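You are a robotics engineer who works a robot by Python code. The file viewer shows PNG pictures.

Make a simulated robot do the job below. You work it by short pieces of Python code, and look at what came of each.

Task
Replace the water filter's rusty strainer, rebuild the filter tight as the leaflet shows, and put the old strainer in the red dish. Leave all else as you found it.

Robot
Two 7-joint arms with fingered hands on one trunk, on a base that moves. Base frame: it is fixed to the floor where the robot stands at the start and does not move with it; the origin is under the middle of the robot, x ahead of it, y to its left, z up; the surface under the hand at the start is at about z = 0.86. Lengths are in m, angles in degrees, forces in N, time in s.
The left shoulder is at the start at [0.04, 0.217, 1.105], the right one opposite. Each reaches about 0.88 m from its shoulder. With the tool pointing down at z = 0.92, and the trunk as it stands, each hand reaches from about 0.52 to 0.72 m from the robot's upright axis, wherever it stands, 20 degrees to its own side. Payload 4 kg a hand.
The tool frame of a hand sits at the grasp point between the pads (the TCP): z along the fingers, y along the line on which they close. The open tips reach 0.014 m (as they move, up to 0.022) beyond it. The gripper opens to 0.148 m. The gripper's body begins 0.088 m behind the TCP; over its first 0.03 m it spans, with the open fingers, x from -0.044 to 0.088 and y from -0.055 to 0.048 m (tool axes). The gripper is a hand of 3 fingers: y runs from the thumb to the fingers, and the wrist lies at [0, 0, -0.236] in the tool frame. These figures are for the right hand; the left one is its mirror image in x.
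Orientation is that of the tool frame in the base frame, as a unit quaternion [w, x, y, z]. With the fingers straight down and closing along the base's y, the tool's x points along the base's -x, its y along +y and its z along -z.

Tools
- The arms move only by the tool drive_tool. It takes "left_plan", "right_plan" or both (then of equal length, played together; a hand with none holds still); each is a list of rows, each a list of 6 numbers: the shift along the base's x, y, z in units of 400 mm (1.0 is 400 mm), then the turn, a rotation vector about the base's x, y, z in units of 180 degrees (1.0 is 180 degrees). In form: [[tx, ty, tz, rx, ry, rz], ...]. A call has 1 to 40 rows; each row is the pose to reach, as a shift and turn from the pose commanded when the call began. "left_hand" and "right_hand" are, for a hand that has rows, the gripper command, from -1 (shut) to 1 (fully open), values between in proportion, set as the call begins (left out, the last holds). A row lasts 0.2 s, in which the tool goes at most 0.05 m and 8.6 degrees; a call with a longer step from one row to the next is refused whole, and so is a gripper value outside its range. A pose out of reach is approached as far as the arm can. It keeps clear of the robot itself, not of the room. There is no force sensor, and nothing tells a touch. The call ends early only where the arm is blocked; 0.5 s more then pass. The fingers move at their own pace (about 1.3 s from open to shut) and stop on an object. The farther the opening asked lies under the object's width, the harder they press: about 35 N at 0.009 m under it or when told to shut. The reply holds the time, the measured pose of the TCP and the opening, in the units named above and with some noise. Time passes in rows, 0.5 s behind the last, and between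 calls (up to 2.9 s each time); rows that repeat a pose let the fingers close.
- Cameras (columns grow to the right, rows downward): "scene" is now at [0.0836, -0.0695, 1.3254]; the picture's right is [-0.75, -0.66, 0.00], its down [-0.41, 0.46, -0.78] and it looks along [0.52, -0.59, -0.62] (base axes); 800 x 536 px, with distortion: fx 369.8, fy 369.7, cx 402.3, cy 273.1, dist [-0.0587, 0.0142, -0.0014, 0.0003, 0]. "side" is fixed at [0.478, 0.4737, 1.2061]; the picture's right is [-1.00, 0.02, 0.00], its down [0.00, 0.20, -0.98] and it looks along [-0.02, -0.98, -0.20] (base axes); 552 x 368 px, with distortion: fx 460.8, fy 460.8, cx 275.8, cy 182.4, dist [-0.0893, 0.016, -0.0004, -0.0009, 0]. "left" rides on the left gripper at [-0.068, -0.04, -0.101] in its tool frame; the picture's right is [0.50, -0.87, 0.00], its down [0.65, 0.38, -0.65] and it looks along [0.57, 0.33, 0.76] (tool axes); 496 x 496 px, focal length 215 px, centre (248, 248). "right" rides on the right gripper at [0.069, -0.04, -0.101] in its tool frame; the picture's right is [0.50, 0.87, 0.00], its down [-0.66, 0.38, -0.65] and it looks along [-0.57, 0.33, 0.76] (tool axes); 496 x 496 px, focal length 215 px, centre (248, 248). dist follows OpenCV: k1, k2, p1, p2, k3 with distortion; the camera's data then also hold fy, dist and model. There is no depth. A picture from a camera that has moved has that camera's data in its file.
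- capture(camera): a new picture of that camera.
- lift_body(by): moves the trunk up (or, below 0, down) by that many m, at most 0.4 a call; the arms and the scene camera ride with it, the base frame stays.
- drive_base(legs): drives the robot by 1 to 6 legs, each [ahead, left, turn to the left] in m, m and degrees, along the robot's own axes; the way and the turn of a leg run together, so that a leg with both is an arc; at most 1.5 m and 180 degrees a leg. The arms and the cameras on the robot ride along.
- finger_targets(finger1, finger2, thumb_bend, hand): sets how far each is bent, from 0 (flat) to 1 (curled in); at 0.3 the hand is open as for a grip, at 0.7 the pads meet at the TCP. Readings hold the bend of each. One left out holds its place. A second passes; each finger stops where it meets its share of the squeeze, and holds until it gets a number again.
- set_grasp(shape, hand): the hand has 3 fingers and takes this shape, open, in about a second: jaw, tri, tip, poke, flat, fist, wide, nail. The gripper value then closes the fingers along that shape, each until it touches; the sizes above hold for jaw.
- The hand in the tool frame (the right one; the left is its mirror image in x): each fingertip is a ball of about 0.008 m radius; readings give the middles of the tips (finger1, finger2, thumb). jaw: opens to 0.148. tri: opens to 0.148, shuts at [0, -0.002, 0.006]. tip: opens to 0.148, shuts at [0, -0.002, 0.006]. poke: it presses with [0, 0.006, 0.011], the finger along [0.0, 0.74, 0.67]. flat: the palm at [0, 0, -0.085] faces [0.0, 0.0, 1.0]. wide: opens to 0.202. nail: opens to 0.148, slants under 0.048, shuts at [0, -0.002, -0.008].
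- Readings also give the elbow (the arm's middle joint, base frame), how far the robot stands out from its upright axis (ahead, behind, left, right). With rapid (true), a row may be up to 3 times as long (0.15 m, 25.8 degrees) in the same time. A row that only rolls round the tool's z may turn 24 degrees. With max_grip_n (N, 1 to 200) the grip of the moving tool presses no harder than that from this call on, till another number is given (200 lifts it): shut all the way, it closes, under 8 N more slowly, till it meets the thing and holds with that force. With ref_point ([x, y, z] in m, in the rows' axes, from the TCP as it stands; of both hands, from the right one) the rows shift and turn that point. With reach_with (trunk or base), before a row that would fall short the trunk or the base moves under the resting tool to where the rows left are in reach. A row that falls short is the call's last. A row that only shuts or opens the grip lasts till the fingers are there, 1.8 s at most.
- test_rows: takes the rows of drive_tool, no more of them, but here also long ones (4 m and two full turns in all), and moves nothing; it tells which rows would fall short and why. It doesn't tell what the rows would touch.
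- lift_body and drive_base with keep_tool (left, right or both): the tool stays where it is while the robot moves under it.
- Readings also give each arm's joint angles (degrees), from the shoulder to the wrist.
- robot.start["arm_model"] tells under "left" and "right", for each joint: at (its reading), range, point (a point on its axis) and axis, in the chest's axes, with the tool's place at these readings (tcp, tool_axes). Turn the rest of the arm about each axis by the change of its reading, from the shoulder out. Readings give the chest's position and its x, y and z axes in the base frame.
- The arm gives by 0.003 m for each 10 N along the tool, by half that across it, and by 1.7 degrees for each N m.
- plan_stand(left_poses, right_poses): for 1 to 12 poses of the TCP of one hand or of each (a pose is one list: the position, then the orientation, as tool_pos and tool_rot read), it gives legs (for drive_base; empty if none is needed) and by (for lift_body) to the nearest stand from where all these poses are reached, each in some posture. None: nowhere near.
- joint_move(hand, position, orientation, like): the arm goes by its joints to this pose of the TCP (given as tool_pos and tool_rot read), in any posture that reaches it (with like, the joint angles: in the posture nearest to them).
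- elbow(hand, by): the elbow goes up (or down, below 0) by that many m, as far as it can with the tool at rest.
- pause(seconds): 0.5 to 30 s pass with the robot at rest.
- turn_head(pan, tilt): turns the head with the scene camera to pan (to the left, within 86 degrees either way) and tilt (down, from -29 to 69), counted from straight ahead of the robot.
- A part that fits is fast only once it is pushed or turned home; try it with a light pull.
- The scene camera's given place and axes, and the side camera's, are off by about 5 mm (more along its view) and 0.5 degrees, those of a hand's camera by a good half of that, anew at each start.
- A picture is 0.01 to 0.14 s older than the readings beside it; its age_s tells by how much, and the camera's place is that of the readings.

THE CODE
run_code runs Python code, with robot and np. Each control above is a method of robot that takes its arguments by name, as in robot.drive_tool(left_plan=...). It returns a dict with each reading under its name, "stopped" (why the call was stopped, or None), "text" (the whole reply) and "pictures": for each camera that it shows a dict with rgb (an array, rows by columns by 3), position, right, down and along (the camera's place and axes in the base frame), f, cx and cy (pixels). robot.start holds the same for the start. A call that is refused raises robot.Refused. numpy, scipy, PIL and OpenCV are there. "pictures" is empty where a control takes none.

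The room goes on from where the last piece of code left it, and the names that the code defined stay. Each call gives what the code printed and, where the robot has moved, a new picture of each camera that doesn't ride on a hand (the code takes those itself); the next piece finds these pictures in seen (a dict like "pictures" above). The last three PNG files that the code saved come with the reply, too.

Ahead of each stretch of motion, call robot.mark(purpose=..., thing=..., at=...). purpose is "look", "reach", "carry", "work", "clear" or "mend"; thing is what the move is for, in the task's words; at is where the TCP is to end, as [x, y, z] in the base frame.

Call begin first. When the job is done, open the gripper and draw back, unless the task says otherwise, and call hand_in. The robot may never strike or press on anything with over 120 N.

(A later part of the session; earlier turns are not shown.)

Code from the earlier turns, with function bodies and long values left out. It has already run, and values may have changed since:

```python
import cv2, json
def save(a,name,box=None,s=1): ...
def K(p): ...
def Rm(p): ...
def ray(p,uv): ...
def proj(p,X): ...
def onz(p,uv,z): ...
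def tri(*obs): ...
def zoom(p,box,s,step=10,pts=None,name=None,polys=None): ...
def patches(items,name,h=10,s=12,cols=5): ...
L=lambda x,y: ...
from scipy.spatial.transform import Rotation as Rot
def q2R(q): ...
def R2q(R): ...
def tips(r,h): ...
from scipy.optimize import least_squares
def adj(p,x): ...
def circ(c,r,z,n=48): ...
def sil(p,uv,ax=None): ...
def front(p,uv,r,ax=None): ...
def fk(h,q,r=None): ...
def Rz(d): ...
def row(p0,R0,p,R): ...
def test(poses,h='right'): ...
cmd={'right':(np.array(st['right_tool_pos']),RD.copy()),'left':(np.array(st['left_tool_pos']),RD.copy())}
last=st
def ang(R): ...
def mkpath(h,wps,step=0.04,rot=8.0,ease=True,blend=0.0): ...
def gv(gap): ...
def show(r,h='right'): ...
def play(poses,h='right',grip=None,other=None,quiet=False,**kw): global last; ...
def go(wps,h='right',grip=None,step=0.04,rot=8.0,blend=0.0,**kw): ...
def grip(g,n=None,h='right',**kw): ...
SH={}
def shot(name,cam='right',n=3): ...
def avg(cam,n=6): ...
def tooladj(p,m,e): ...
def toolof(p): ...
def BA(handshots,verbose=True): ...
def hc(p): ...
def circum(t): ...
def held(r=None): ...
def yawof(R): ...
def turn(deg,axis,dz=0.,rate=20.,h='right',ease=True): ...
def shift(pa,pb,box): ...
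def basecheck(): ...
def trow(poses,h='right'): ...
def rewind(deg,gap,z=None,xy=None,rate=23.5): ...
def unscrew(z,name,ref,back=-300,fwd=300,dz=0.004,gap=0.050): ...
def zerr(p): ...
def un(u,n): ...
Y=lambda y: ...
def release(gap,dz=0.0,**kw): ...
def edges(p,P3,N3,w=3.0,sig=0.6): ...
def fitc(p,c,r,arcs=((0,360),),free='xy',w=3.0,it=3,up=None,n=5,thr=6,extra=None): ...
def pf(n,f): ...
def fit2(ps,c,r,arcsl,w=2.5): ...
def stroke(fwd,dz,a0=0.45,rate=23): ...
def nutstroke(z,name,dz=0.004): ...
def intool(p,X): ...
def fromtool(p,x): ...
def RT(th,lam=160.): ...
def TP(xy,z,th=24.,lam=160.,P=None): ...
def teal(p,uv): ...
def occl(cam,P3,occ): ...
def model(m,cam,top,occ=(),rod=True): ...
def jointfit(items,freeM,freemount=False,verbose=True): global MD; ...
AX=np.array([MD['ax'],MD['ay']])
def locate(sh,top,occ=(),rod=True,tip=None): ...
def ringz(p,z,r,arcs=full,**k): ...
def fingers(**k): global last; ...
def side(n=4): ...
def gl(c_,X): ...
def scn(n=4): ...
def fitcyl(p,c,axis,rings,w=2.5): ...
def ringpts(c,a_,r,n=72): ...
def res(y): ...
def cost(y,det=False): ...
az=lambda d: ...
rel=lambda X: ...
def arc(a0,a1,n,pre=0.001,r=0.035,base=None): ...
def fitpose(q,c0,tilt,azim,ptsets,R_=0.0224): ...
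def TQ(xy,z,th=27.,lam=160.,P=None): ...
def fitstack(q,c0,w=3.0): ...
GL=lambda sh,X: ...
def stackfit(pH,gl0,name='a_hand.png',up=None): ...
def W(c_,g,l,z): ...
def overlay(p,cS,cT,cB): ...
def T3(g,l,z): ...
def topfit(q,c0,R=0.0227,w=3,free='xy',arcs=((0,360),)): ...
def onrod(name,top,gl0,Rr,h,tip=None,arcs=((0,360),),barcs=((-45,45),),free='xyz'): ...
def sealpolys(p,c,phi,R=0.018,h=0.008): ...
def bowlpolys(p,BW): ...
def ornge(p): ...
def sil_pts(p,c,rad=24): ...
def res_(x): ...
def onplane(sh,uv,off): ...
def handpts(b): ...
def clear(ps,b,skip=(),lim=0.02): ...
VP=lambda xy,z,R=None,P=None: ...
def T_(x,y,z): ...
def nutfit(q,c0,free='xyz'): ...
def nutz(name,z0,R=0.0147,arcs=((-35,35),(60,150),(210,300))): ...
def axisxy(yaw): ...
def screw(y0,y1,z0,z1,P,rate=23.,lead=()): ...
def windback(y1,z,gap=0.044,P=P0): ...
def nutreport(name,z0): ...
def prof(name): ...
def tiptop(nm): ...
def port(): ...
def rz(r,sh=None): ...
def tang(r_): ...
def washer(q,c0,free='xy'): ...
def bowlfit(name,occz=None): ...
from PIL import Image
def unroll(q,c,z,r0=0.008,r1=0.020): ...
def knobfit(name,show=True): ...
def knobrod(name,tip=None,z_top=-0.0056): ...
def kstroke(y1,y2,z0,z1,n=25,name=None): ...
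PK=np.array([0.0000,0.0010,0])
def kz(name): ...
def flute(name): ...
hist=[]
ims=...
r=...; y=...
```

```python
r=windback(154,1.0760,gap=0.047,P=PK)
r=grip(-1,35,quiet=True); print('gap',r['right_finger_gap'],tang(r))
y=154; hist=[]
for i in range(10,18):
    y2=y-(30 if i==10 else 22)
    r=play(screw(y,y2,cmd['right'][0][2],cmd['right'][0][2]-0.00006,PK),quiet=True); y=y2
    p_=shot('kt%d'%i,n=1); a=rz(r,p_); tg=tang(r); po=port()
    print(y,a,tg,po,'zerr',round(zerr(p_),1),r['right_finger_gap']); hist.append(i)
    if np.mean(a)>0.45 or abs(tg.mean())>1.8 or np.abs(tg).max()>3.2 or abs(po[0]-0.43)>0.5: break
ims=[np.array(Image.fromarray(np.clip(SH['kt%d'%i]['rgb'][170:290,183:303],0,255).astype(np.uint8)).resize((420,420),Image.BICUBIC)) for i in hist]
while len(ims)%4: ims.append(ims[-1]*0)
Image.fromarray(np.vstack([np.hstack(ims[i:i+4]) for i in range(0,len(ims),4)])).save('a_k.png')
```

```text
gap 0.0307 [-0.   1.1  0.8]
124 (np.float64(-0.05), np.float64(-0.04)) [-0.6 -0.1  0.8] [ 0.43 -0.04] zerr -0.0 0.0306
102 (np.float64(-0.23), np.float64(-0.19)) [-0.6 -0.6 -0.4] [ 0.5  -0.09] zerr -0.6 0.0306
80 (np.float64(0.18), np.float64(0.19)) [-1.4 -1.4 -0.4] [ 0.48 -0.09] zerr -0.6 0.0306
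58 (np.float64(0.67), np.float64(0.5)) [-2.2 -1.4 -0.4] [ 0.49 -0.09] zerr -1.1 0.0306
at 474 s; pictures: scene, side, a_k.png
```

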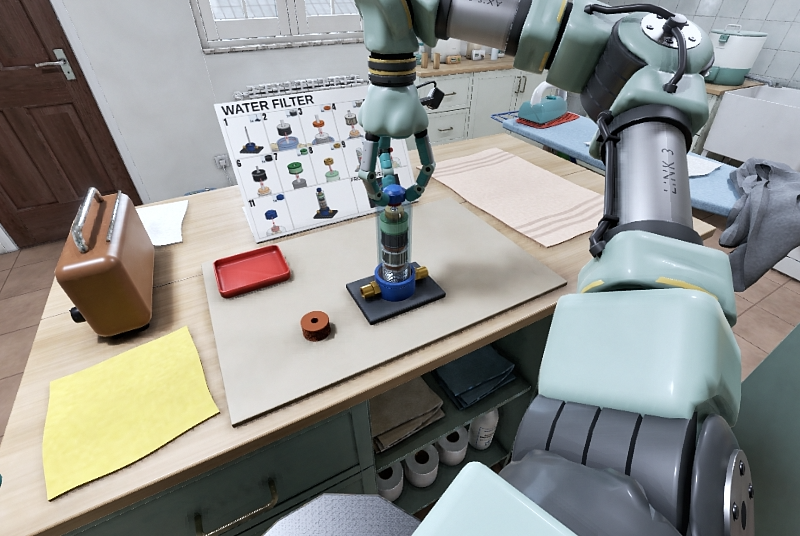

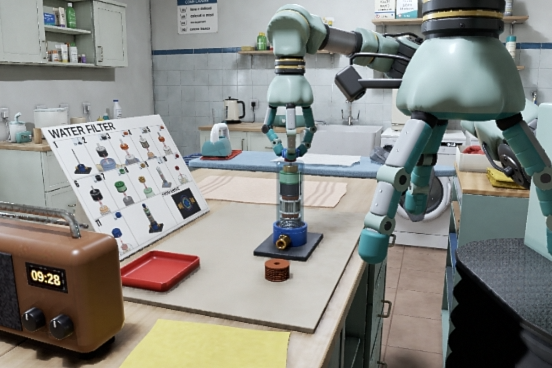

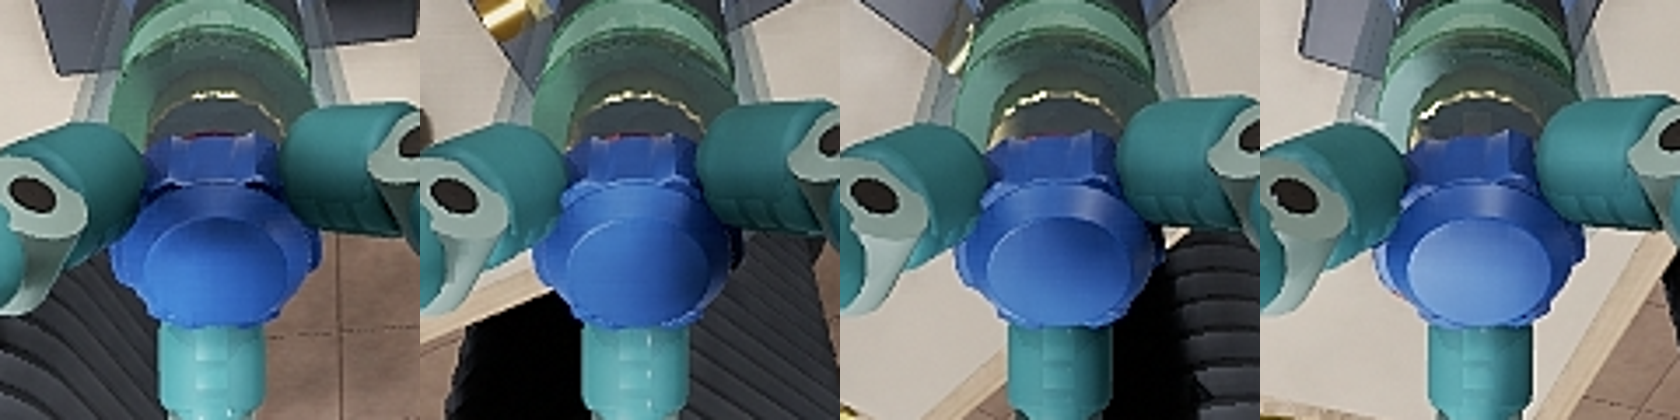

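```python
hist=[13]
for i in range(14,18):
    y2=y-12
    r=play(screw(y,y2,cmd['right'][0][2],cmd['right'][0][2]-0.00003,PK),quiet=True); y=y2
    p_=shot('kt%d'%i,n=1); a=rz(r,p_); tg=tang(r); po=port()
    print(y,a,tg,po,'zerr',round(zerr(p_),1),r['right_finger_gap']); hist.append(i)
    if np.mean(a)>0.9 or abs(tg.mean())>2.8 or np.abs(tg).max()>4 or abs(po[0]-0.45)>0.5: break
ims=[np.array(Image.fromarray(np.clip(SH['kt%d'%i]['rgb'][170:290,183:303],0,255).astype(np.uint8)).resize((420,420),Image.BICUBIC)) for i in hist]
while len(ims)%4: ims.append(ims[-1]*0)
Image.fromarray(np.vstack([np.hstack(ims[i:i+4]) for i in range(0,len(ims),4)])).save('a_k.png')
def un(name):
    p_=SH[name]; q_=hc(p_); t_,R_=toolof(p_); f_=fitc(q_,t_+R_@[0,0.0005,-0.0066],0.0121,free='xy',w=3)
    im=unroll(q_,f_['c'],f_['c'][2]-0.0055,0.014,0.021); return np.array(Image.fromarray(np.clip(im,0,255).astype(np.uint8)).resize((1440,110),Image.BICUBIC))
Image.fromarray(np.vstack([un(k) for k in ['k2','kt10','kt11','kt12']+['kt%d'%i for i in hist]])).save('a_un.png')
```

```text
46 (np.float64(0.77), np.float64(0.7)) [-1.5 -1.4 -0.4] [ 0.5  -0.09] zerr -1.4 0.0306
34 (np.float64(0.8), np.float64(0.8)) [-1.5 -1.4 -0.6] [ 0.5  -0.02] zerr -1.4 0.0308
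22 (np.float64(1.07), np.float64(1.01)) [-1.5 -1.4 -0.6] [ 0.49 -0.03] zerr -0.6 0.0308
at 476 s; pictures: scene, side, a_k.png, a_un.png
```

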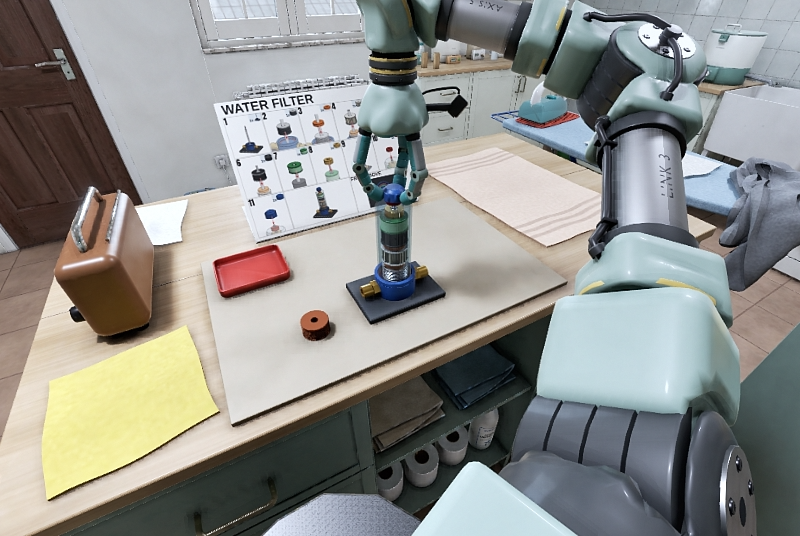

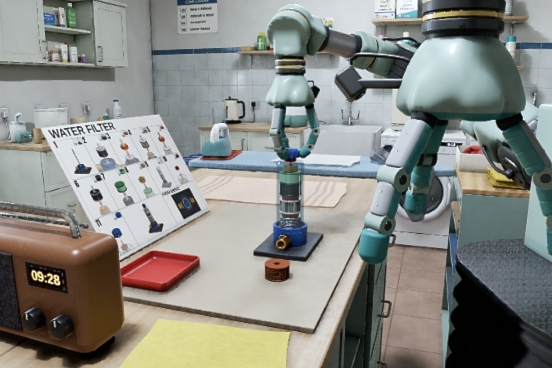

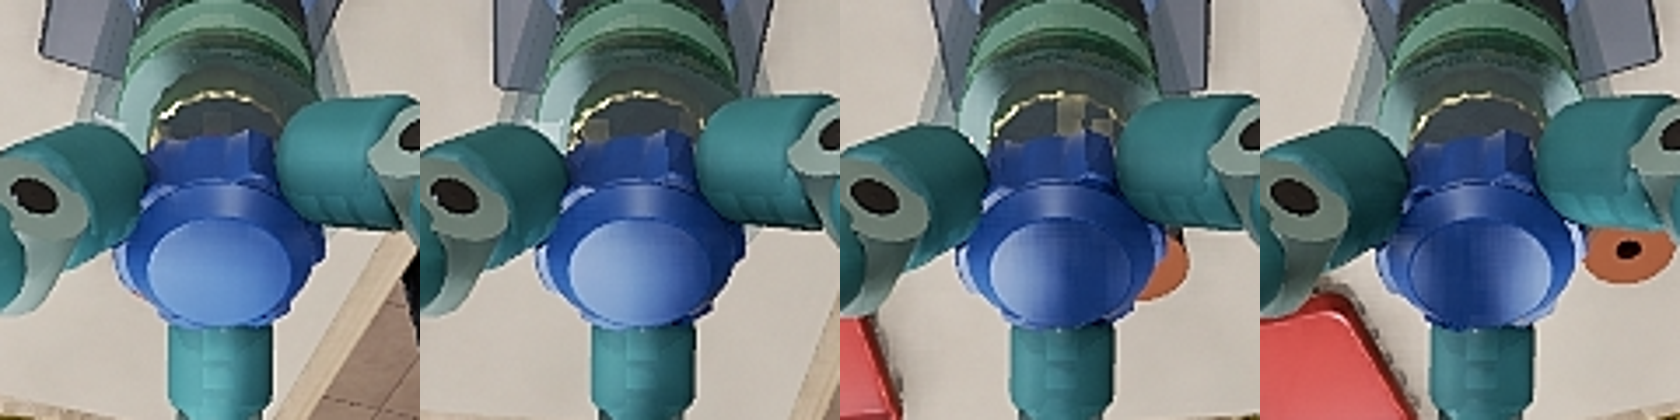

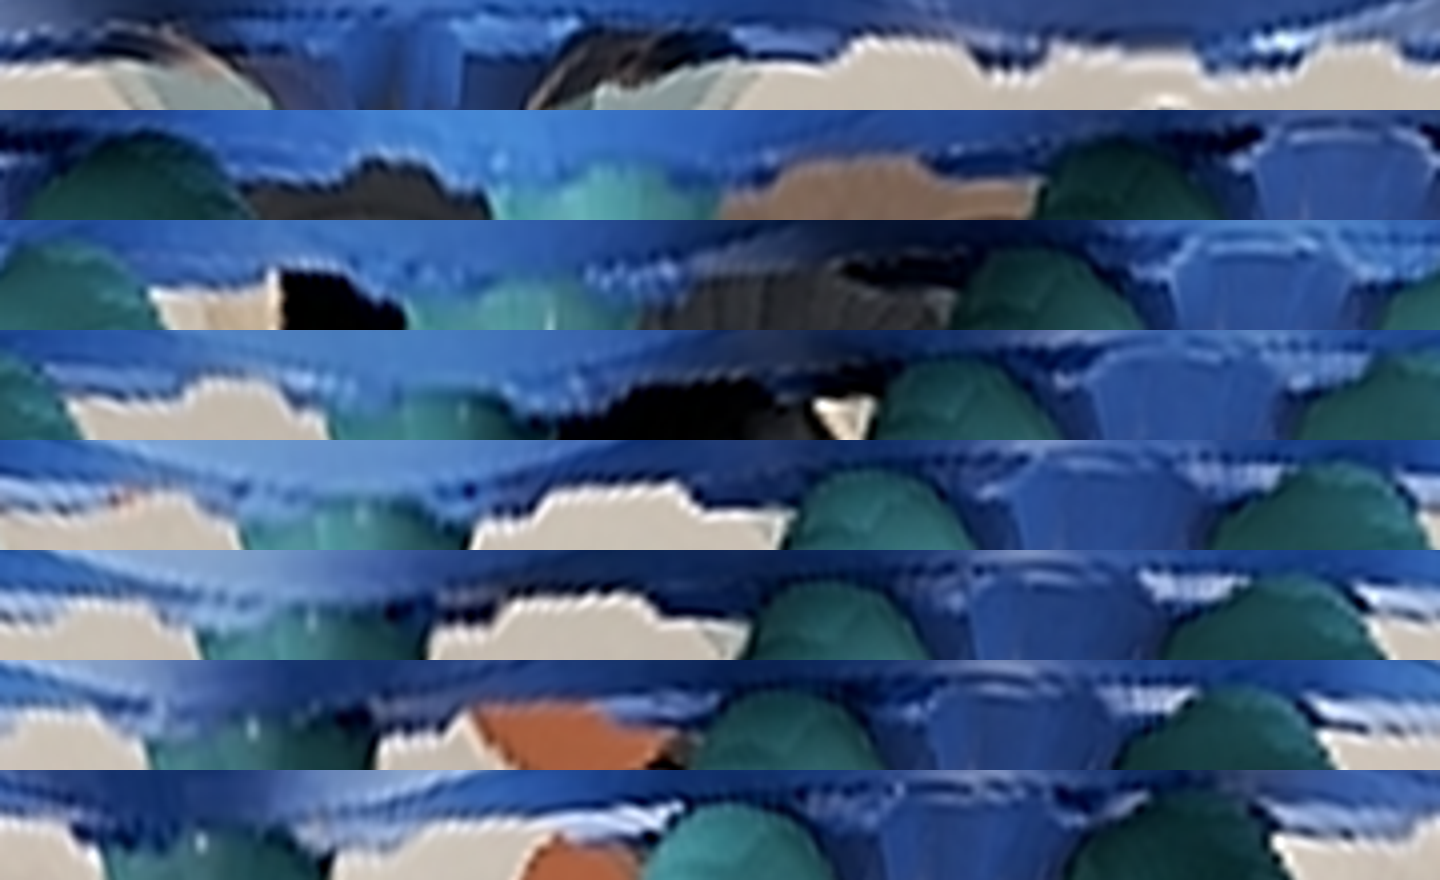

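```python
def rzs(k):
    p=SH[k]; R=p['cmd'][1]
    a_=np.degrees(Rot.from_matrix(q2R(p['r']['right_tool_rot'])@R.T).as_rotvec())[2]; b_=np.degrees(Rot.from_matrix(toolof(p)[1]@R.T).as_rotvec())[2]
    return round(yawof(R)),round(a_,2),round(b_,2),tang(p['r']),p['r']['right_finger_gap'],p['r']['t']
for k in ['k2','k3','k4','k5','k6','k8','k9','n3','n4','n5','n6','n7','nu11','nu12','nu13_0','nu13_1','nu13_2','nu13_3','nu14','nu15o','nu15_0','nu15_1','nu15_2','nu16']+['kt%d'%i for i in range(10,17)]:
    print(k,*rzs(k))
ks=['n3','n4','nu13_2','nu13_3','nu15o','nu15_0','nu15_1','nu15_2']
ims=[np.array(Image.fromarray(np.clip(SH[k]['rgb'][170:290,183:303],0,255).astype(np.uint8)).resize((420,420),Image.BICUBIC)) for k in ks]
Image.fromarray(np.vstack([np.hstack(ims[i:i+4]) for i in range(0,len(ims),4)])).save('a_k.png')
print(kz('kt16'),kz('kt13'))
```

```text
k2 -100 -0.14 -0.07 [-0.5 -0.7 -1. ] 0.0551 5.7
k3 -100 -0.14 -0.13 [-0.5 -0.1 -0.3] 0.0294 7.3
k4 -84 -0.32 -0.33 [ 0.9 -0.1 -0.3] 0.0297 8.7
k5 60 -0.16 -0.09 [ 1.2  0.5 -0.3] 0.0305 11.2
k6 -130 0.05 0.0 [-0.1  0.5 -0.3] 0.0307 13.7
k8 -130 0.05 0.09 [ 0.7  0.7 -0.2] 0.03 22.9
k9 -130 0.05 0.17 [ 0.7 -0.7 -0.2] 0.0299 23.9
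n3 -82 0.11 0.06 [ 0.   0.2 -0.3] 0.0238 80.7
n4 -60 -0.36 -0.29 [0.9 0.2 0.6] 0.0232 82.1
n5 -88 0.11 -0.05 [0.1 0.2 0.5] 0.0514 83.9
n6 -88 0.11 0.01 [-1.   0.6 -0.5] 0.0224 85.8
n7 -125 0.03 0.14 [-1.  -0.3 -0.3] 0.0216 89.6
nu11 -86 -0.68 -0.66 [-2.3 -2.4  0.3] 0.0246 357.9
nu12 33 -0.12 -0.29 [0.1 0.4 0. ] 0.026 366.8
nu13_0 3 -0.14 -0.23 [0.1 0.4 0. ] 0.0259 368.1
nu13_1 -27 -0.29 -0.22 [0.1 0.4 0. ] 0.0258 369.2
nu13_2 -57 0.13 0.14 [0.1 0.4 0. ] 0.0258 370.3
nu13_3 -87 0.08 0.0 [-1.4  0.4  0. ] 0.0255 371.4
nu14 -87 0.08 0.0 [-1.4  0.4  0. ] 0.0255 371.4
nu15o 63 -0.07 -0.15 [ 0.8 -0.1 -0.2] 0.0206 376.3
nu15_0 41 0.58 0.57 [ 0.5 -1.7  0.4] 0.0195 377.4
nu15_1 29 0.07 0.07 [-0.9 -4.5  0.4] 0.0183 378.6
nu15_2 17 0.25 0.21 [-4.5 -7.5  0.4] 0.0187 379.9
nu16 17 -0.09 -0.08 [-2.2 -2.5  0.9] 0.0478 380.9
kt10 124 -0.05 -0.04 [-0.6 -0.1  0.8] 0.0306 470.8
kt11 102 -0.23 -0.19 [-0.6 -0.6 -0.4] 0.0306 471.7
kt12 80 0.18 0.19 [-1.4 -1.4 -0.4] 0.0306 472.6
kt13 58 0.67 0.5 [-2.2 -1.4 -0.4] 0.0306 473.5
kt14 46 0.77 0.7 [-1.5 -1.4 -0.4] 0.0306 474.4
kt15 34 0.8 0.8 [-1.5 -1.4 -0.6] 0.0308 475.3
kt16 22 1.07 1.01 [-1.5 -1.4 -0.6] 0.0308 476.4
   n 77 med 0.16 d [ 0.2  0.4 -0.6] [ 0.   -0.06  0.1 ] true-cmd [-0.   1.  -0.6] tip None
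   n 77 med 0.17 d [-0.2  0.9 -0. ] [0.12 0.04 0.18] true-cmd [-0.1  2.  -0.5] tip None
1083.38 1083.14
at 476 s; pictures: a_k.png
```

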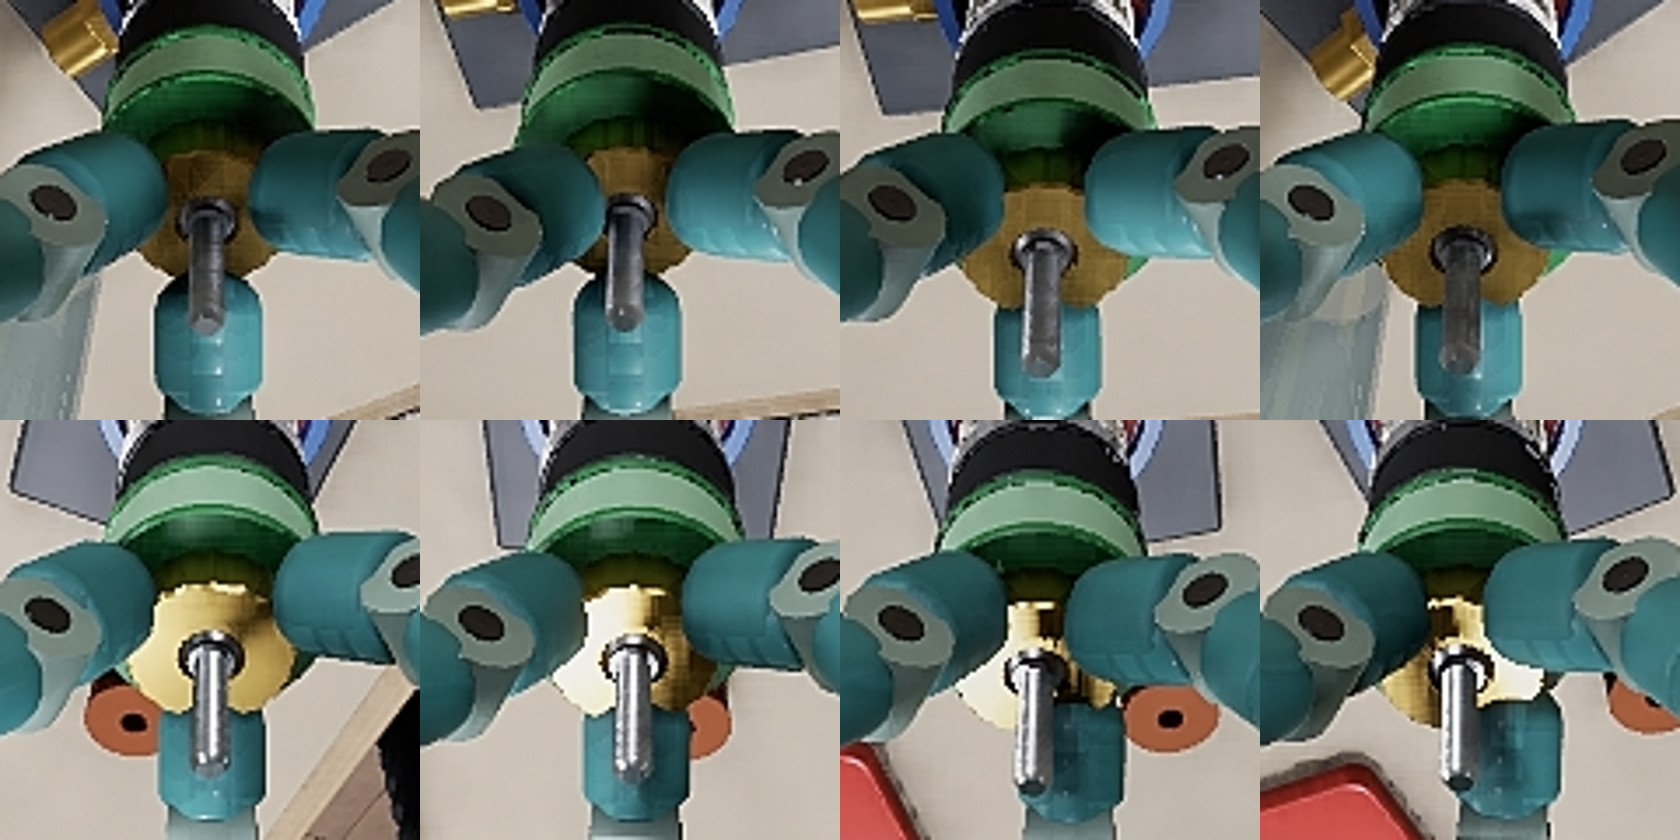

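```python
def nutun(name,z=None):
    p_=SH[name]; zc=p_['cmd'][0][2]
    try: q_=locate(p_,1.0355,occ=[(AX,0.02,1.035,1.06)],rod=False)
    except Exception as e: q_=hc(p_)
    f_=fitc(q_,[*AX,1.048],0.0143,free='xy',w=2.5,arcs=((-25,25),(90,140),(220,270)))
    im=unroll(q_,[*AX,0],1.048,0.011,0.018); im2=unroll(q_,[*AX,0],1.0358,0.011,0.018)
    return np.array(Image.fromarray(np.clip(im,0,255).astype(np.uint8)).resize((1800,100),Image.BICUBIC))
ks=['n1','n2','n5','nu13_2','nu13_3','nu15o','nu15_0','nu15_1','nu15_2','nu16','bw5','bw8']
Image.fromarray(np.vstack([nutun(k) for k in ks])).save('a_un.png')
ks=['n2','nu15o','nu15_0','nu15_1','nu15_2','nu16']
ims=[np.array(Image.fromarray(np.clip(SH[k]['rgb'][195:275,203:283],0,255).astype(np.uint8)).resize((560,560),Image.BICUBIC)) for k in ks]
Image.fromarray(np.vstack([np.hstack(ims[:3]),np.hstack(ims[3:])])).save('a_k.png')
```

```text
n 66 med 0.11 d [-0.3 -0.2 -0.2] [-0.02  0.05 -0.02] true-cmd [-1.3  0.8  1.3] tip None
   n 65 med 0.1 d [ 1.2 -0.2 -0.2] [-0.02 -0.13  0.03] true-cmd [-1.2  1.   1.2] tip None
   n 66 med 0.12 d [ 0.5  0.7 -0.3] [ 0.1  -0.05  0.06] true-cmd [-1.8  0.6  0.6] tip None
   n 67 med 0.19 d [0.2 0.4 0.1] [-0.02  0.04  0.14] true-cmd [-0.7  1.5 -0.8] tip None
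   n 64 med 0.15 d [0.7 0.9 0.2] [ 0.08 -0.03  0.18] true-cmd [-0.9  0.4 -0.8] tip None
   n 77 med 0.13 d [0.3 0.5 0.4] [ 0.04 -0.03  0.06] true-cmd [-0.7  3.6  1.9] tip None
   n 77 med 0.19 d [-0.2  0.   0.5] [ 0.03 -0.02  0.17] true-cmd [0.4 3.2 1.2] tip None
   n 78 med 0.14 d [0.  0.5 0. ] [ 0.03 -0.04  0.04] true-cmd [-3.5  1.7  2.2] tip None
   n 74 med 0.13 d [ 0.2  0.6 -0.1] [ 0.05 -0.06  0.05] true-cmd [-2.4  2.4  1.9] tip None
   n 70 med 0.13 d [-0.2  0.6 -0.3] [ 0.04 -0.    0.03] true-cmd [-1.1  1.6  0.9] tip None
   n 76 med 0.15 d [0.2 0.5 0.7] [ 0.09 -0.04 -0.02] true-cmd [-2.1  2.   1. ] tip None
   n 78 med 0.13 d [ 0.  -0.2  1.1] [ 0.02 -0.03  0.05] true-cmd [-1.4  1.5  1. ] tip None
at 476 s; pictures: a_un.png, a_k.png
```

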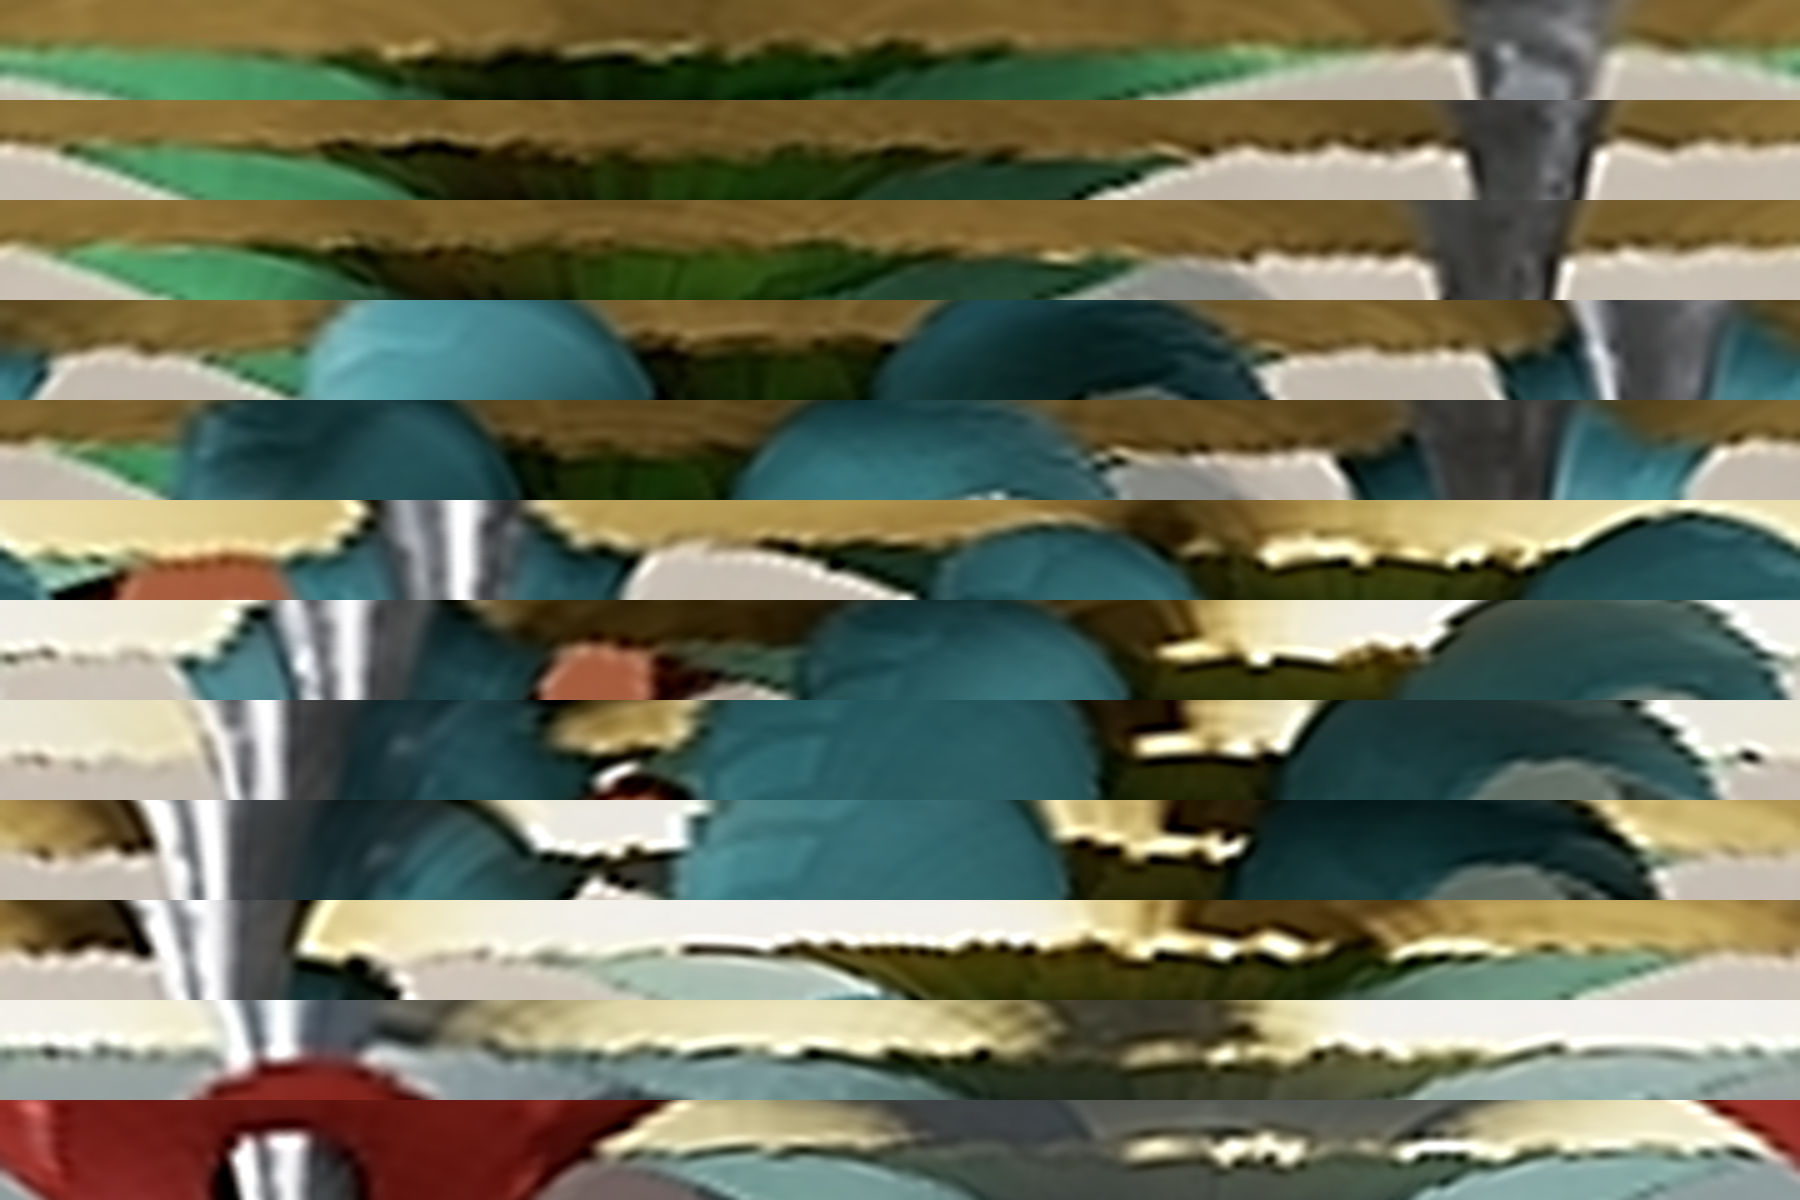

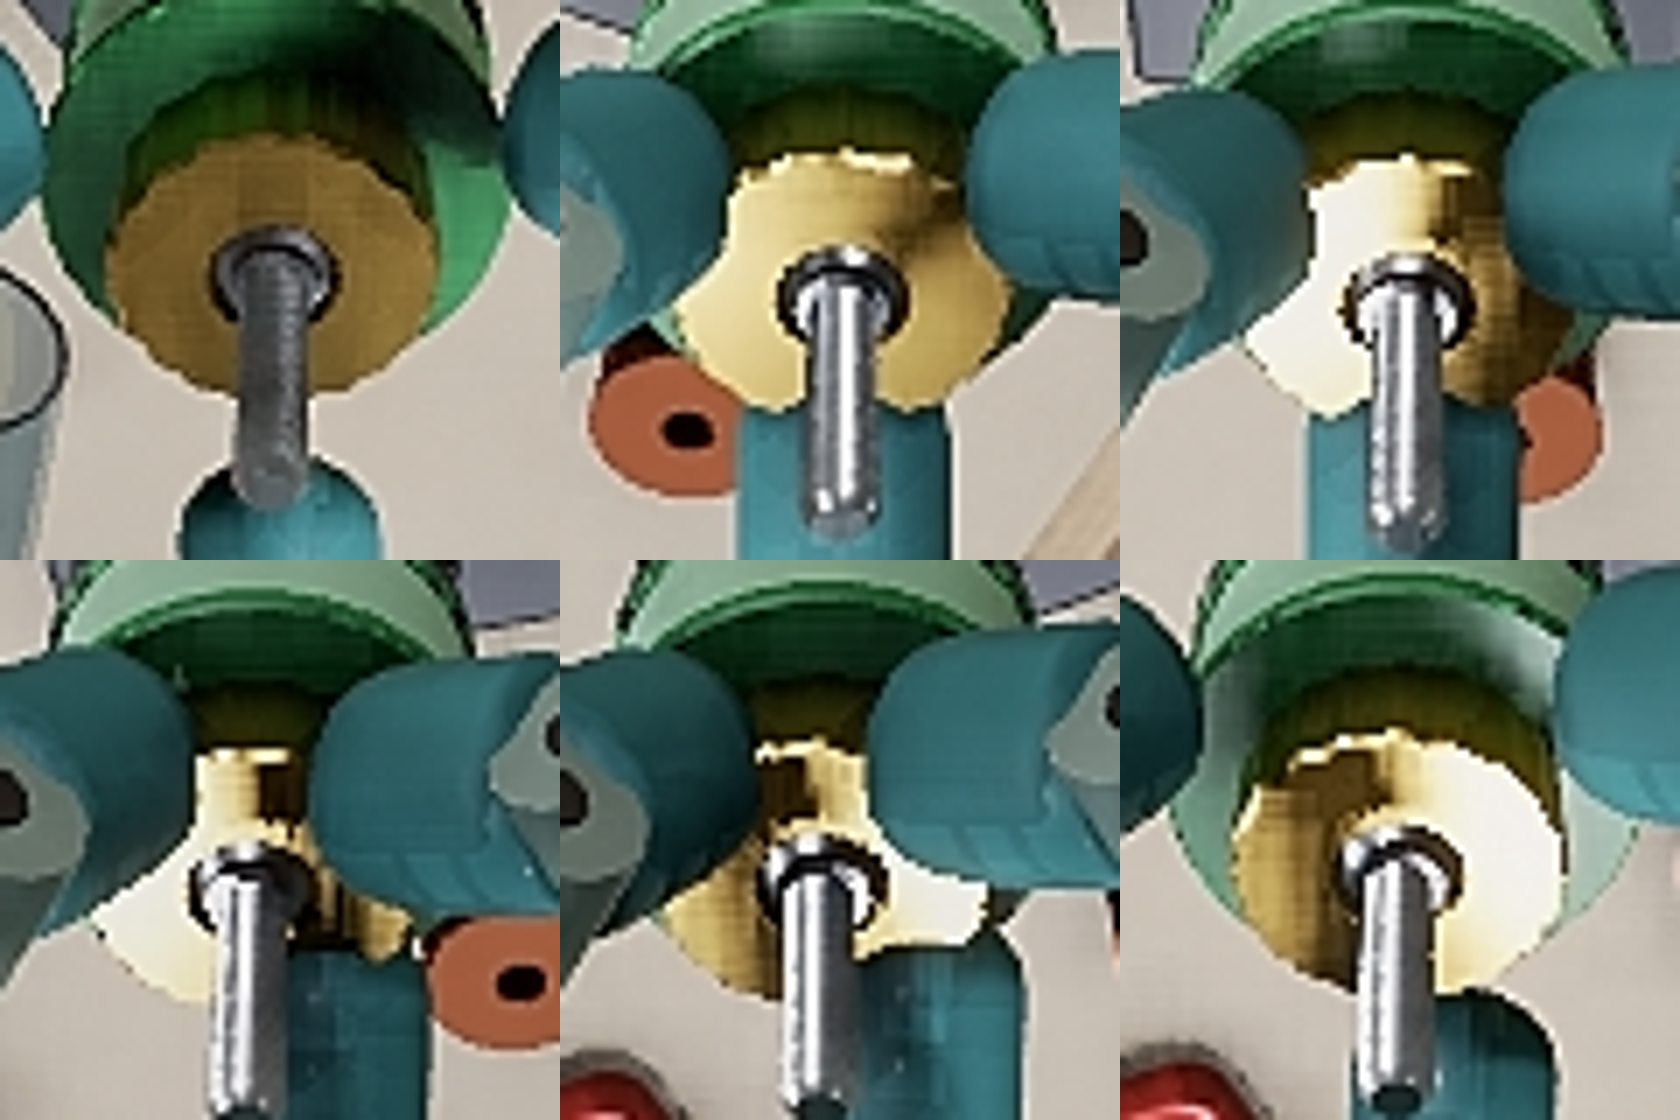

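```python
print(RT(11))
for k in SH:
    if k.startswith('o') or k.startswith('s'):
        p=SH[k]; print(k,p['cmd'][0],round(yawof(p['cmd'][1]),1),round(np.degrees(np.arccos(-p['cmd'][1][2,2])),1),p['r']['right_finger_gap'])
pS=scn(); pD=side()
DC=np.array([[0.752,-0.259],[0.707,-0.376],[0.607,-0.341],[0.647,-0.222]])
ov=lambda p:[(proj(p,np.c_[np.vstack([DC,DC[:1]]),np.full(5,0.892)]),(0,255,0)),(proj(p,circ(np.array([0.4585,-0.2842,0]),0.0227,0.8999)),(255,255,0)),(proj(p,circ(np.array([0.672,-0.298,0]),0.0227,0.877)),(0,255,255))]
zoom(pS,(190,200,360,360),6,name='a_scene.png',polys=ov(pS)); zoom(pD,(100,220,310,310),6,name='a_side.png',polys=ov(pD))
```

```text
[[-0.9699 -0.165   0.1793]
 [-0.1791  0.9817 -0.0653]
 [-0.1652 -0.0954 -0.9816]]
o1 [ 0.4171 -0.4385  0.9641] 12.9 27.0 0.0703
o2 [ 0.4152 -0.4391  0.9316] 12.9 27.0 0.0703
o3 [ 0.4152 -0.4391  0.9316] 12.9 27.0 0.0488
o4 [ 0.4157 -0.4391  0.9881] 12.9 27.0 0.0482
o5 [ 0.4151 -0.4389  1.0066] 10.5 11.0 0.0482
o6 [ 0.4151 -0.4389  1.0066] 10.5 11.0 0.0337
o7 [ 0.4151 -0.4389  1.0066] 10.5 11.0 0.0337
o8 [ 0.4151 -0.4389  1.0066] 10.5 11.0 0.0239
o9 [ 0.4155 -0.4386  1.0716] 10.5 11.0 0.0238
o10 [ 0.445  -0.2828  0.8943] 10.5 11.0 0.0239
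s1 [ 0.4599 -0.2853  0.9027] 10.0 0.0 0.0659
s2 [ 0.4609 -0.2879  0.9089] 10.0 0.0 0.0502
s3 [ 0.4609 -0.2879  0.9089] 10.0 0.0 0.0305
s4 [ 0.4609 -0.2879  0.9229] 10.0 0.0 0.0305
s5 [ 0.4509 -0.1858  0.9192] 10.0 0.0 0.0305
s6 [ 0.4509 -0.1858  0.9192] 10.0 0.0 0.0305
s7 [ 0.4492 -0.1868  0.9082] 10.0 0.0 0.0307
s8 [ 0.4492 -0.1868  0.9112] 10.0 0.0 0.0432
at 476 s; pictures: a_scene.png, a_side.png
```

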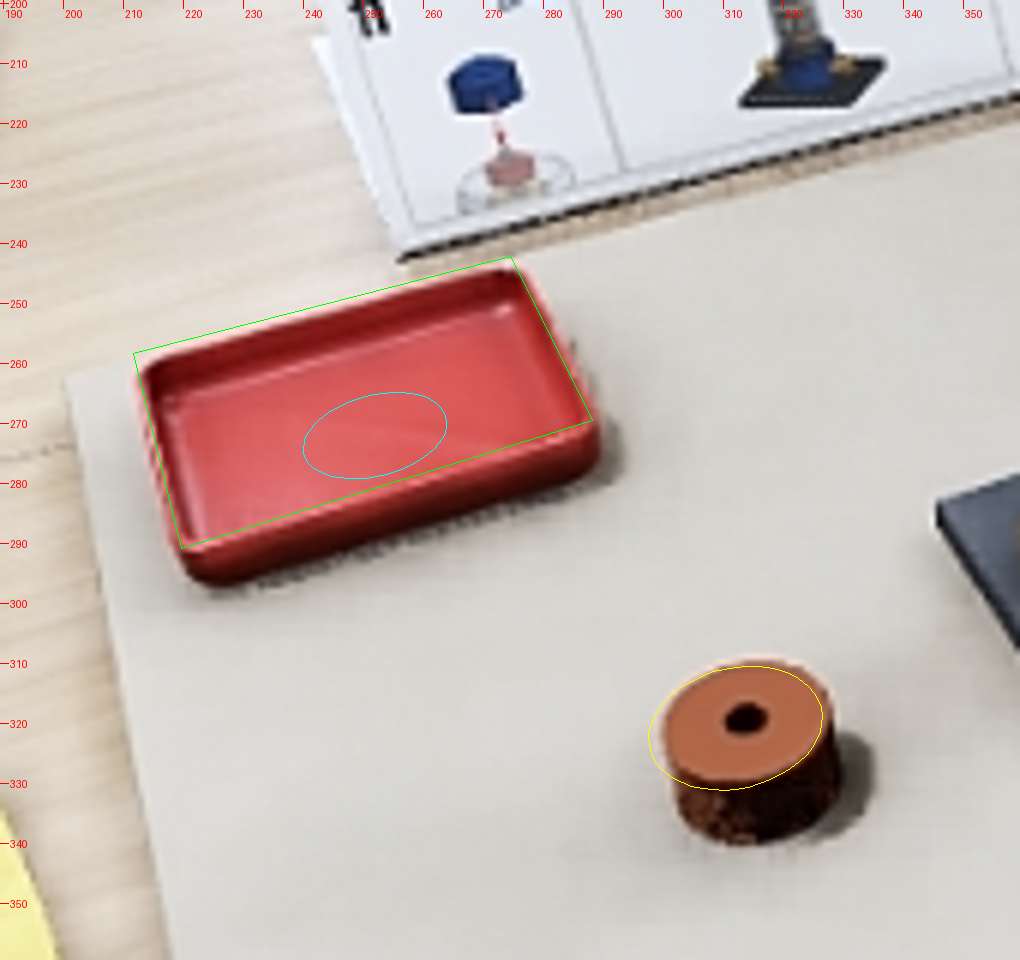

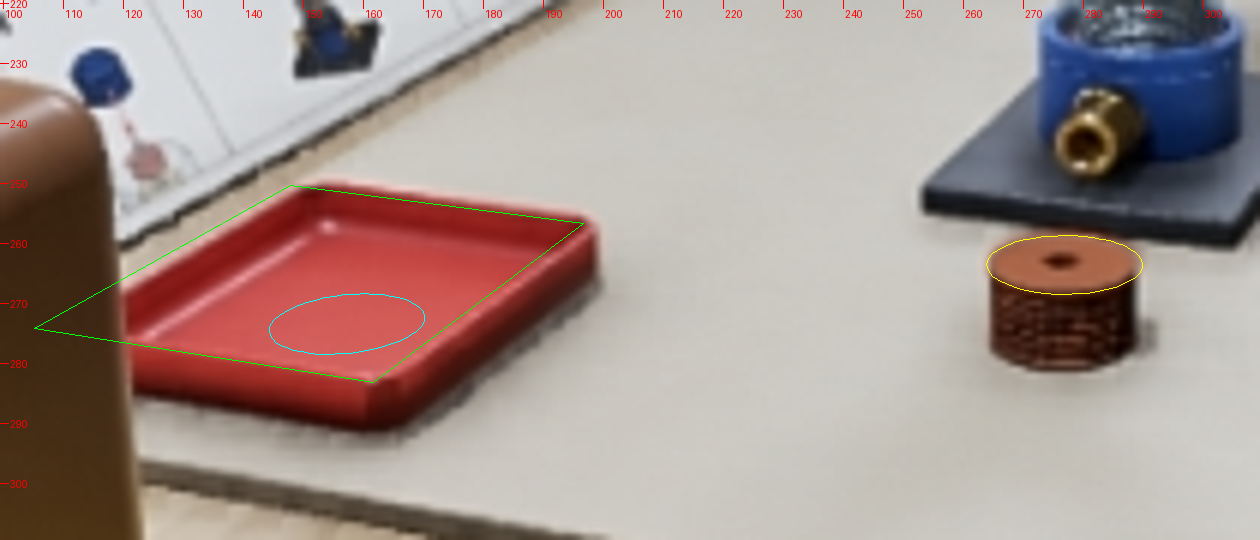

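```python
def RL(th,yaw,lam=160.):
    l=np.radians(lam); return Rot.from_rotvec(np.radians(th)*np.array([-np.sin(l),np.cos(l),0])).as_matrix()@Y(yaw)
# refine dish corners and strainer by both cameras
def tri(obs):
    def res(x): return np.concatenate([proj(p,x)[0]-np.array(uv) for p,uv in obs])
    s=least_squares(res,[0.6,-0.3,0.89],x_scale=1e-3); return s.x,np.abs(s.fun).max()
print('strainer',tri([(pS,(313.7,319.2)),(pD,(276.2,262.9))]))
print('near right',tri([(pS,(289.5,270.2)),(pD,(200,256))]),'far right',tri([(pS,(275.3,243)),(pD,(150,249.6))]),'near left',tri([(pS,(219.5,291.3)),(pD,(163.5,283))]))
print('floor far right',tri([(pS,(274,251.3)),(pD,(154,257))]))
for yaw in (10,70,-50):
  for th in (0,4,7,11):
    out=[]
    for xy in ((0.664,-0.294),(0.674,-0.298)):
        R=RL(th,yaw); ps=mkpath('right',[(np.array([0.43,-0.443,1.12]),Y(22)),(np.array([0.46,-0.288,0.97]),R),(np.array([*xy,0.945]),R),(np.array([*xy,0.897]),R)],0.045,8)
        t=trow(ps); out.append('ok' if 'every row' in t else t[:110].replace('\n',' '))
    print(yaw,th,out)
```

```text
strainer (array([ 0.4597, -0.2881,  0.8994]), np.float64(0.07625761857360658))
near right (array([ 0.6008, -0.3399,  0.894 ]), np.float64(0.1502070447398296)) far right (array([ 0.7025, -0.3751,  0.8934]), np.float64(0.2772530782390277)) near left (array([ 0.6439, -0.2205,  0.8934]), np.float64(0.15328742883986024))
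floor far right (array([ 0.6926, -0.363 ,  0.8829]), np.float64(0.17827024374207667))
10 0 ['right hand would fall short: row 10, 11, 12, 13 (row 10: joint 1, 2 at its end (1 is at the shoulder); short b', 'right hand would fall short: row 11, 12, 13, 14 (row 11: joint 1, 2 at its end (1 is at the shoulder); short b']
10 4 ['right hand would fall short: row 11, 12, 13 (row 11: joint 1, 2 at its end (1 is at the shoulder); short by 0.', 'right hand would fall short: row 11, 12, 13, 14 (row 11: joint 1, 2 at its end (1 is at the shoulder); short b']
10 7 ['right hand would fall short: row 11, 12, 13 (row 11: joint 1, 2 at its end (1 is at the shoulder); short by 0.', 'right hand would fall short: row 11, 12, 13, 14 (row 11: joint 1, 2 at its end (1 is at the shoulder); short b']
10 11 ['right hand would fall short: row 11, 12, 13 (row 11: joint 1, 2 at its end (1 is at the shoulder); short by 0.', 'right hand would fall short: row 12, 13, 14 (row 12: joint 1, 2 at its end (1 is at the shoulder); short by 0.']
70 0 ['right hand would fall short: row 12, 13, 14, 15 (row 12: joint 1, 2 at its end (1 is at the shoulder); short b', 'right hand would fall short: row 12, 13, 14, 15 (row 12: joint 1, 2 at its end (1 is at the shoulder); short b']
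70 4 ['right hand would fall short: row 12, 13, 14, 15 (row 12: joint 1, 2 at its end (1 is at the shoulder); short b', 'right hand would fall short: row 12, 13, 14, 15 (row 12: joint 1, 2 at its end (1 is at the shoulder); short b']
70 7 ['right hand would fall short: row 13, 14, 15 (row 13: joint 1, 2 at its end (1 is at the shoulder); short by 0.', 'right hand would fall short: row 13, 14, 15 (row 13: joint 1, 2 at its end (1 is at the shoulder); short by 0.']
70 11 ['right hand would fall short: row 13, 14, 15 (row 13: joint 1, 2 at its end (1 is at the shoulder); short by 0.', 'right hand would fall short: row 13, 14, 15 (row 13: joint 1, 2 at its end (1 is at the shoulder); short by 0.']
-50 0 ['right hand would fall short: row 15, 16, 17, 18 (row 15: joint 1, 2 at its end (1 is at the shoulder); short b', 'right hand would fall short: row 15, 16, 17, 18 (row 15: joint 1, 2 at its end (1 is at the shoulder); short b']
-50 4 ['right hand would fall short: row 15, 16, 17, 18 (row 15: joint 1, 2 at its end (1 is at the shoulder); short b', 'right hand would fall short: row 15, 16, 17, 18 (row 15: joint 1, 2 at its end (1 is at the shoulder); short b']
-50 7 ['right hand would fall short: row 16, 17, 18 (row 16: joint 1, 2 at its end (1 is at the shoulder); short by 0.', 'right hand would fall short: row 16, 17, 18 (row 16: joint 1, 2 at its end (1 is at the shoulder); short by 0.']
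-50 11 ['right hand would fall short: row 16, 17, 18 (row 16: joint 1, 2 at its end (1 is at the shoulder); short by 0.', 'right hand would fall short: row 16, 17, 18 (row 16: joint 1, 2 at its end (1 is at the shoulder); short by 0.']
at 476 s; pictures: scene, side
```

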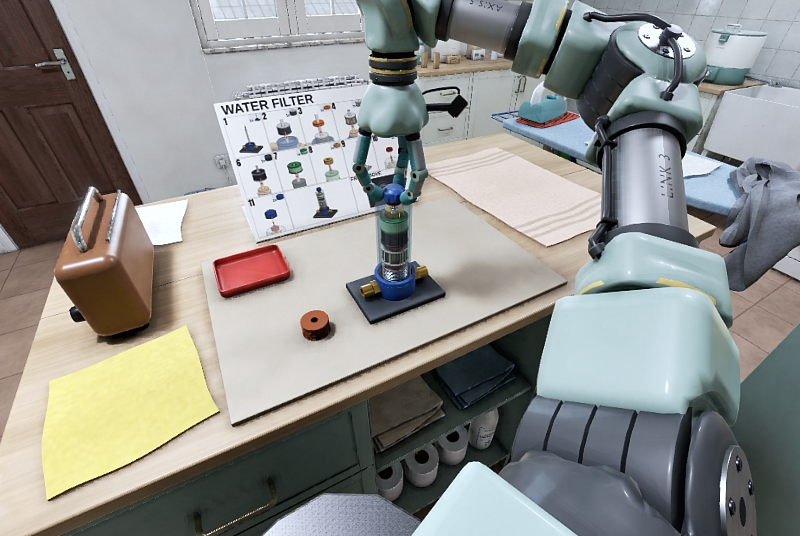

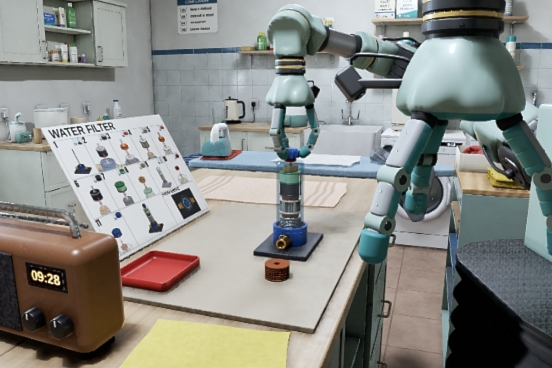

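```python
def tdish(th,yaw,lam,xy=(0.668,-0.296),zc=0.945,full=False):
    R=RL(th,yaw,lam); ps=mkpath('right',[(np.array([0.43,-0.443,1.12]),Y(22)),(np.array([0.46,-0.288,0.97]),R),(np.array([0.46,-0.288,0.895]),R),(np.array([0.55,-0.29,zc]),R),(np.array([xy[0]-0.01,xy[1],zc]),R),(np.array([*xy,0.903]),R)],0.045,8)
    t=trow(ps); return t if full else ('ok' if 'every row' in t else t[27:200].replace('\n',' '))
print(tdish(0,10,160,full=True)); print(tdish(11,10,160,full=True))
for lam in (130,160,190,220):
  for th in (11,16,22):
    print(lam,th,tdish(th,10,lam))
print(last['right_joint angles'],last['trunk travel left (down, up)'],last['stands out'])
print([(j['range']) for j in robot.start['arm_model']['right']['joints']] if 'joints' in robot.start['arm_model']['right'] else robot.start['arm_model']['right'])
```

```text
right hand would fall short: row 13, 14, 15 (row 13: joint 1, 2 at its end (1 is at the shoulder); short by 0.046 m and 0.0 degrees; another posture of the arm reaches the last pose; with reach_with the robot looks for a place from which the rows are in reach)
right fingertips at the last pose, as now bent (base frame): [[0.644, -0.29, 0.898], [0.682, -0.28, 0.898], [0.67, -0.315, 0.899]]
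right hand would fall short: row 13, 14, 15 (row 13: joint 1, 2 at its end (1 is at the shoulder); short by 0.011 m and 0.0 degrees; another posture of the arm reaches the last pose; with reach_with the robot looks for a place from which the rows are in reach)
right fingertips at the last pose, as now bent (base frame): [[0.645, -0.29, 0.894], [0.683, -0.281, 0.9], [0.67, -0.315, 0.901]]
130 11 : row 13, 14, 15 (row 13: joint 1, 2 at its end (1 is at the shoulder); short by 0.034 m and 0.0 degrees; another posture of the arm reaches the last pose; with reach_with t
130 16 : row 13, 14, 15 (row 13: joint 1, 2 at its end (1 is at the shoulder); short by 0.032 m and 0.0 degrees; another posture of the arm reaches the last pose; with reach_with t
130 22 : row 13, 14, 15 (row 13: joint 1, 2 at its end (1 is at the shoulder); short by 0.031 m and 0.0 degrees; another posture of the arm reaches the last pose; with reach_with t
160 11 : row 13, 14, 15 (row 13: joint 1, 2 at its end (1 is at the shoulder); short by 0.011 m and 0.0 degrees; another posture of the arm reaches the last pose; with reach_with t
160 16 : row 14, 15 (row 14: joint 1, 2 at its end (1 is at the shoulder); short by 0.027 m and 0.0 degrees; another posture of the arm reaches the last pose; with reach_with the r
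160 22 : row 14, 15 (row 14: joint 1, 2 at its end (1 is at the shoulder); short by 0.007 m and 0.0 degrees; another posture of the arm reaches the last pose; with reach_with the r
190 11 : row 14, 15 (row 14: joint 1, 2 at its end (1 is at the shoulder); short by 0.031 m and 0.0 degrees; another posture of the arm reaches the last pose; with reach_with the r
190 16 : row 14, 15 (row 14: joint 1, 2 at its end (1 is at the shoulder); short by 0.005 m and 0.0 degrees; another posture of the arm reaches the last pose; with reach_with the r
190 22 ok
220 11 : row 14, 15 (row 14: joint 1, 2 at its end (1 is at the shoulder); short by 0.035 m and 0.0 degrees; another posture of the arm reaches the last pose; with reach_with the r
220 16 : row 14, 15 (row 14: joint 1, 2 at its end (1 is at the shoulder); short by 0.012 m and 0.0 degrees; another posture of the arm reaches the last pose; with reach_with the r
220 22 ok
[-36.1, 117.4, 52.8, 92.3, -112.0, 126.5, 46.4] [-0.275, 0.231] [0.483, 0.276, 0.461, 0.605]
{'at': [8.28, 119.31, 17.52, 113.36, -95.74, 124.12, 76.03], 'range': [[-66.0, 170.0], [-23.0, 147.0], [-147.0, 147.0], [2.0, 144.0], [-164.0, 164.0], [-164.0, 164.0], [-172.0, 172.0]], 'point': [[0.0362, -0.144, 0.0013], [0.0362, -0.2142, 0.0014], [0.0283, -0.3096, 0.0547], [0.0371, -0.5278, 0.1909], [0.1222, -0.5073, 0.2246], [0.2844, -0.4164, 0.2576], [0.2848, -0.4165, 0.2026]], 'axis': [[0.0, -1.0, 0.0021], [-0.9891, -0.0003, -0.1475], [-0.0722, -0.871, 0.486], [-0.4204, 0.4685, 0.7771], [0.859, 0.4814, 0.1744], [0.2141, 0.8385, -0.5011], [0.0061, -0.0026, -1.0]], 'slides': [False, False, False, False, False, False, False], 'tcp': [0.2859, -0.417, 0.0219], 'tool_axes': [[-1.0, 0.0023, -0.0061], [0.0023, 1.0, -0.0026], [0.0061, -0.0026, -1.0]]}
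at 476 s; pictures: scene, side
```

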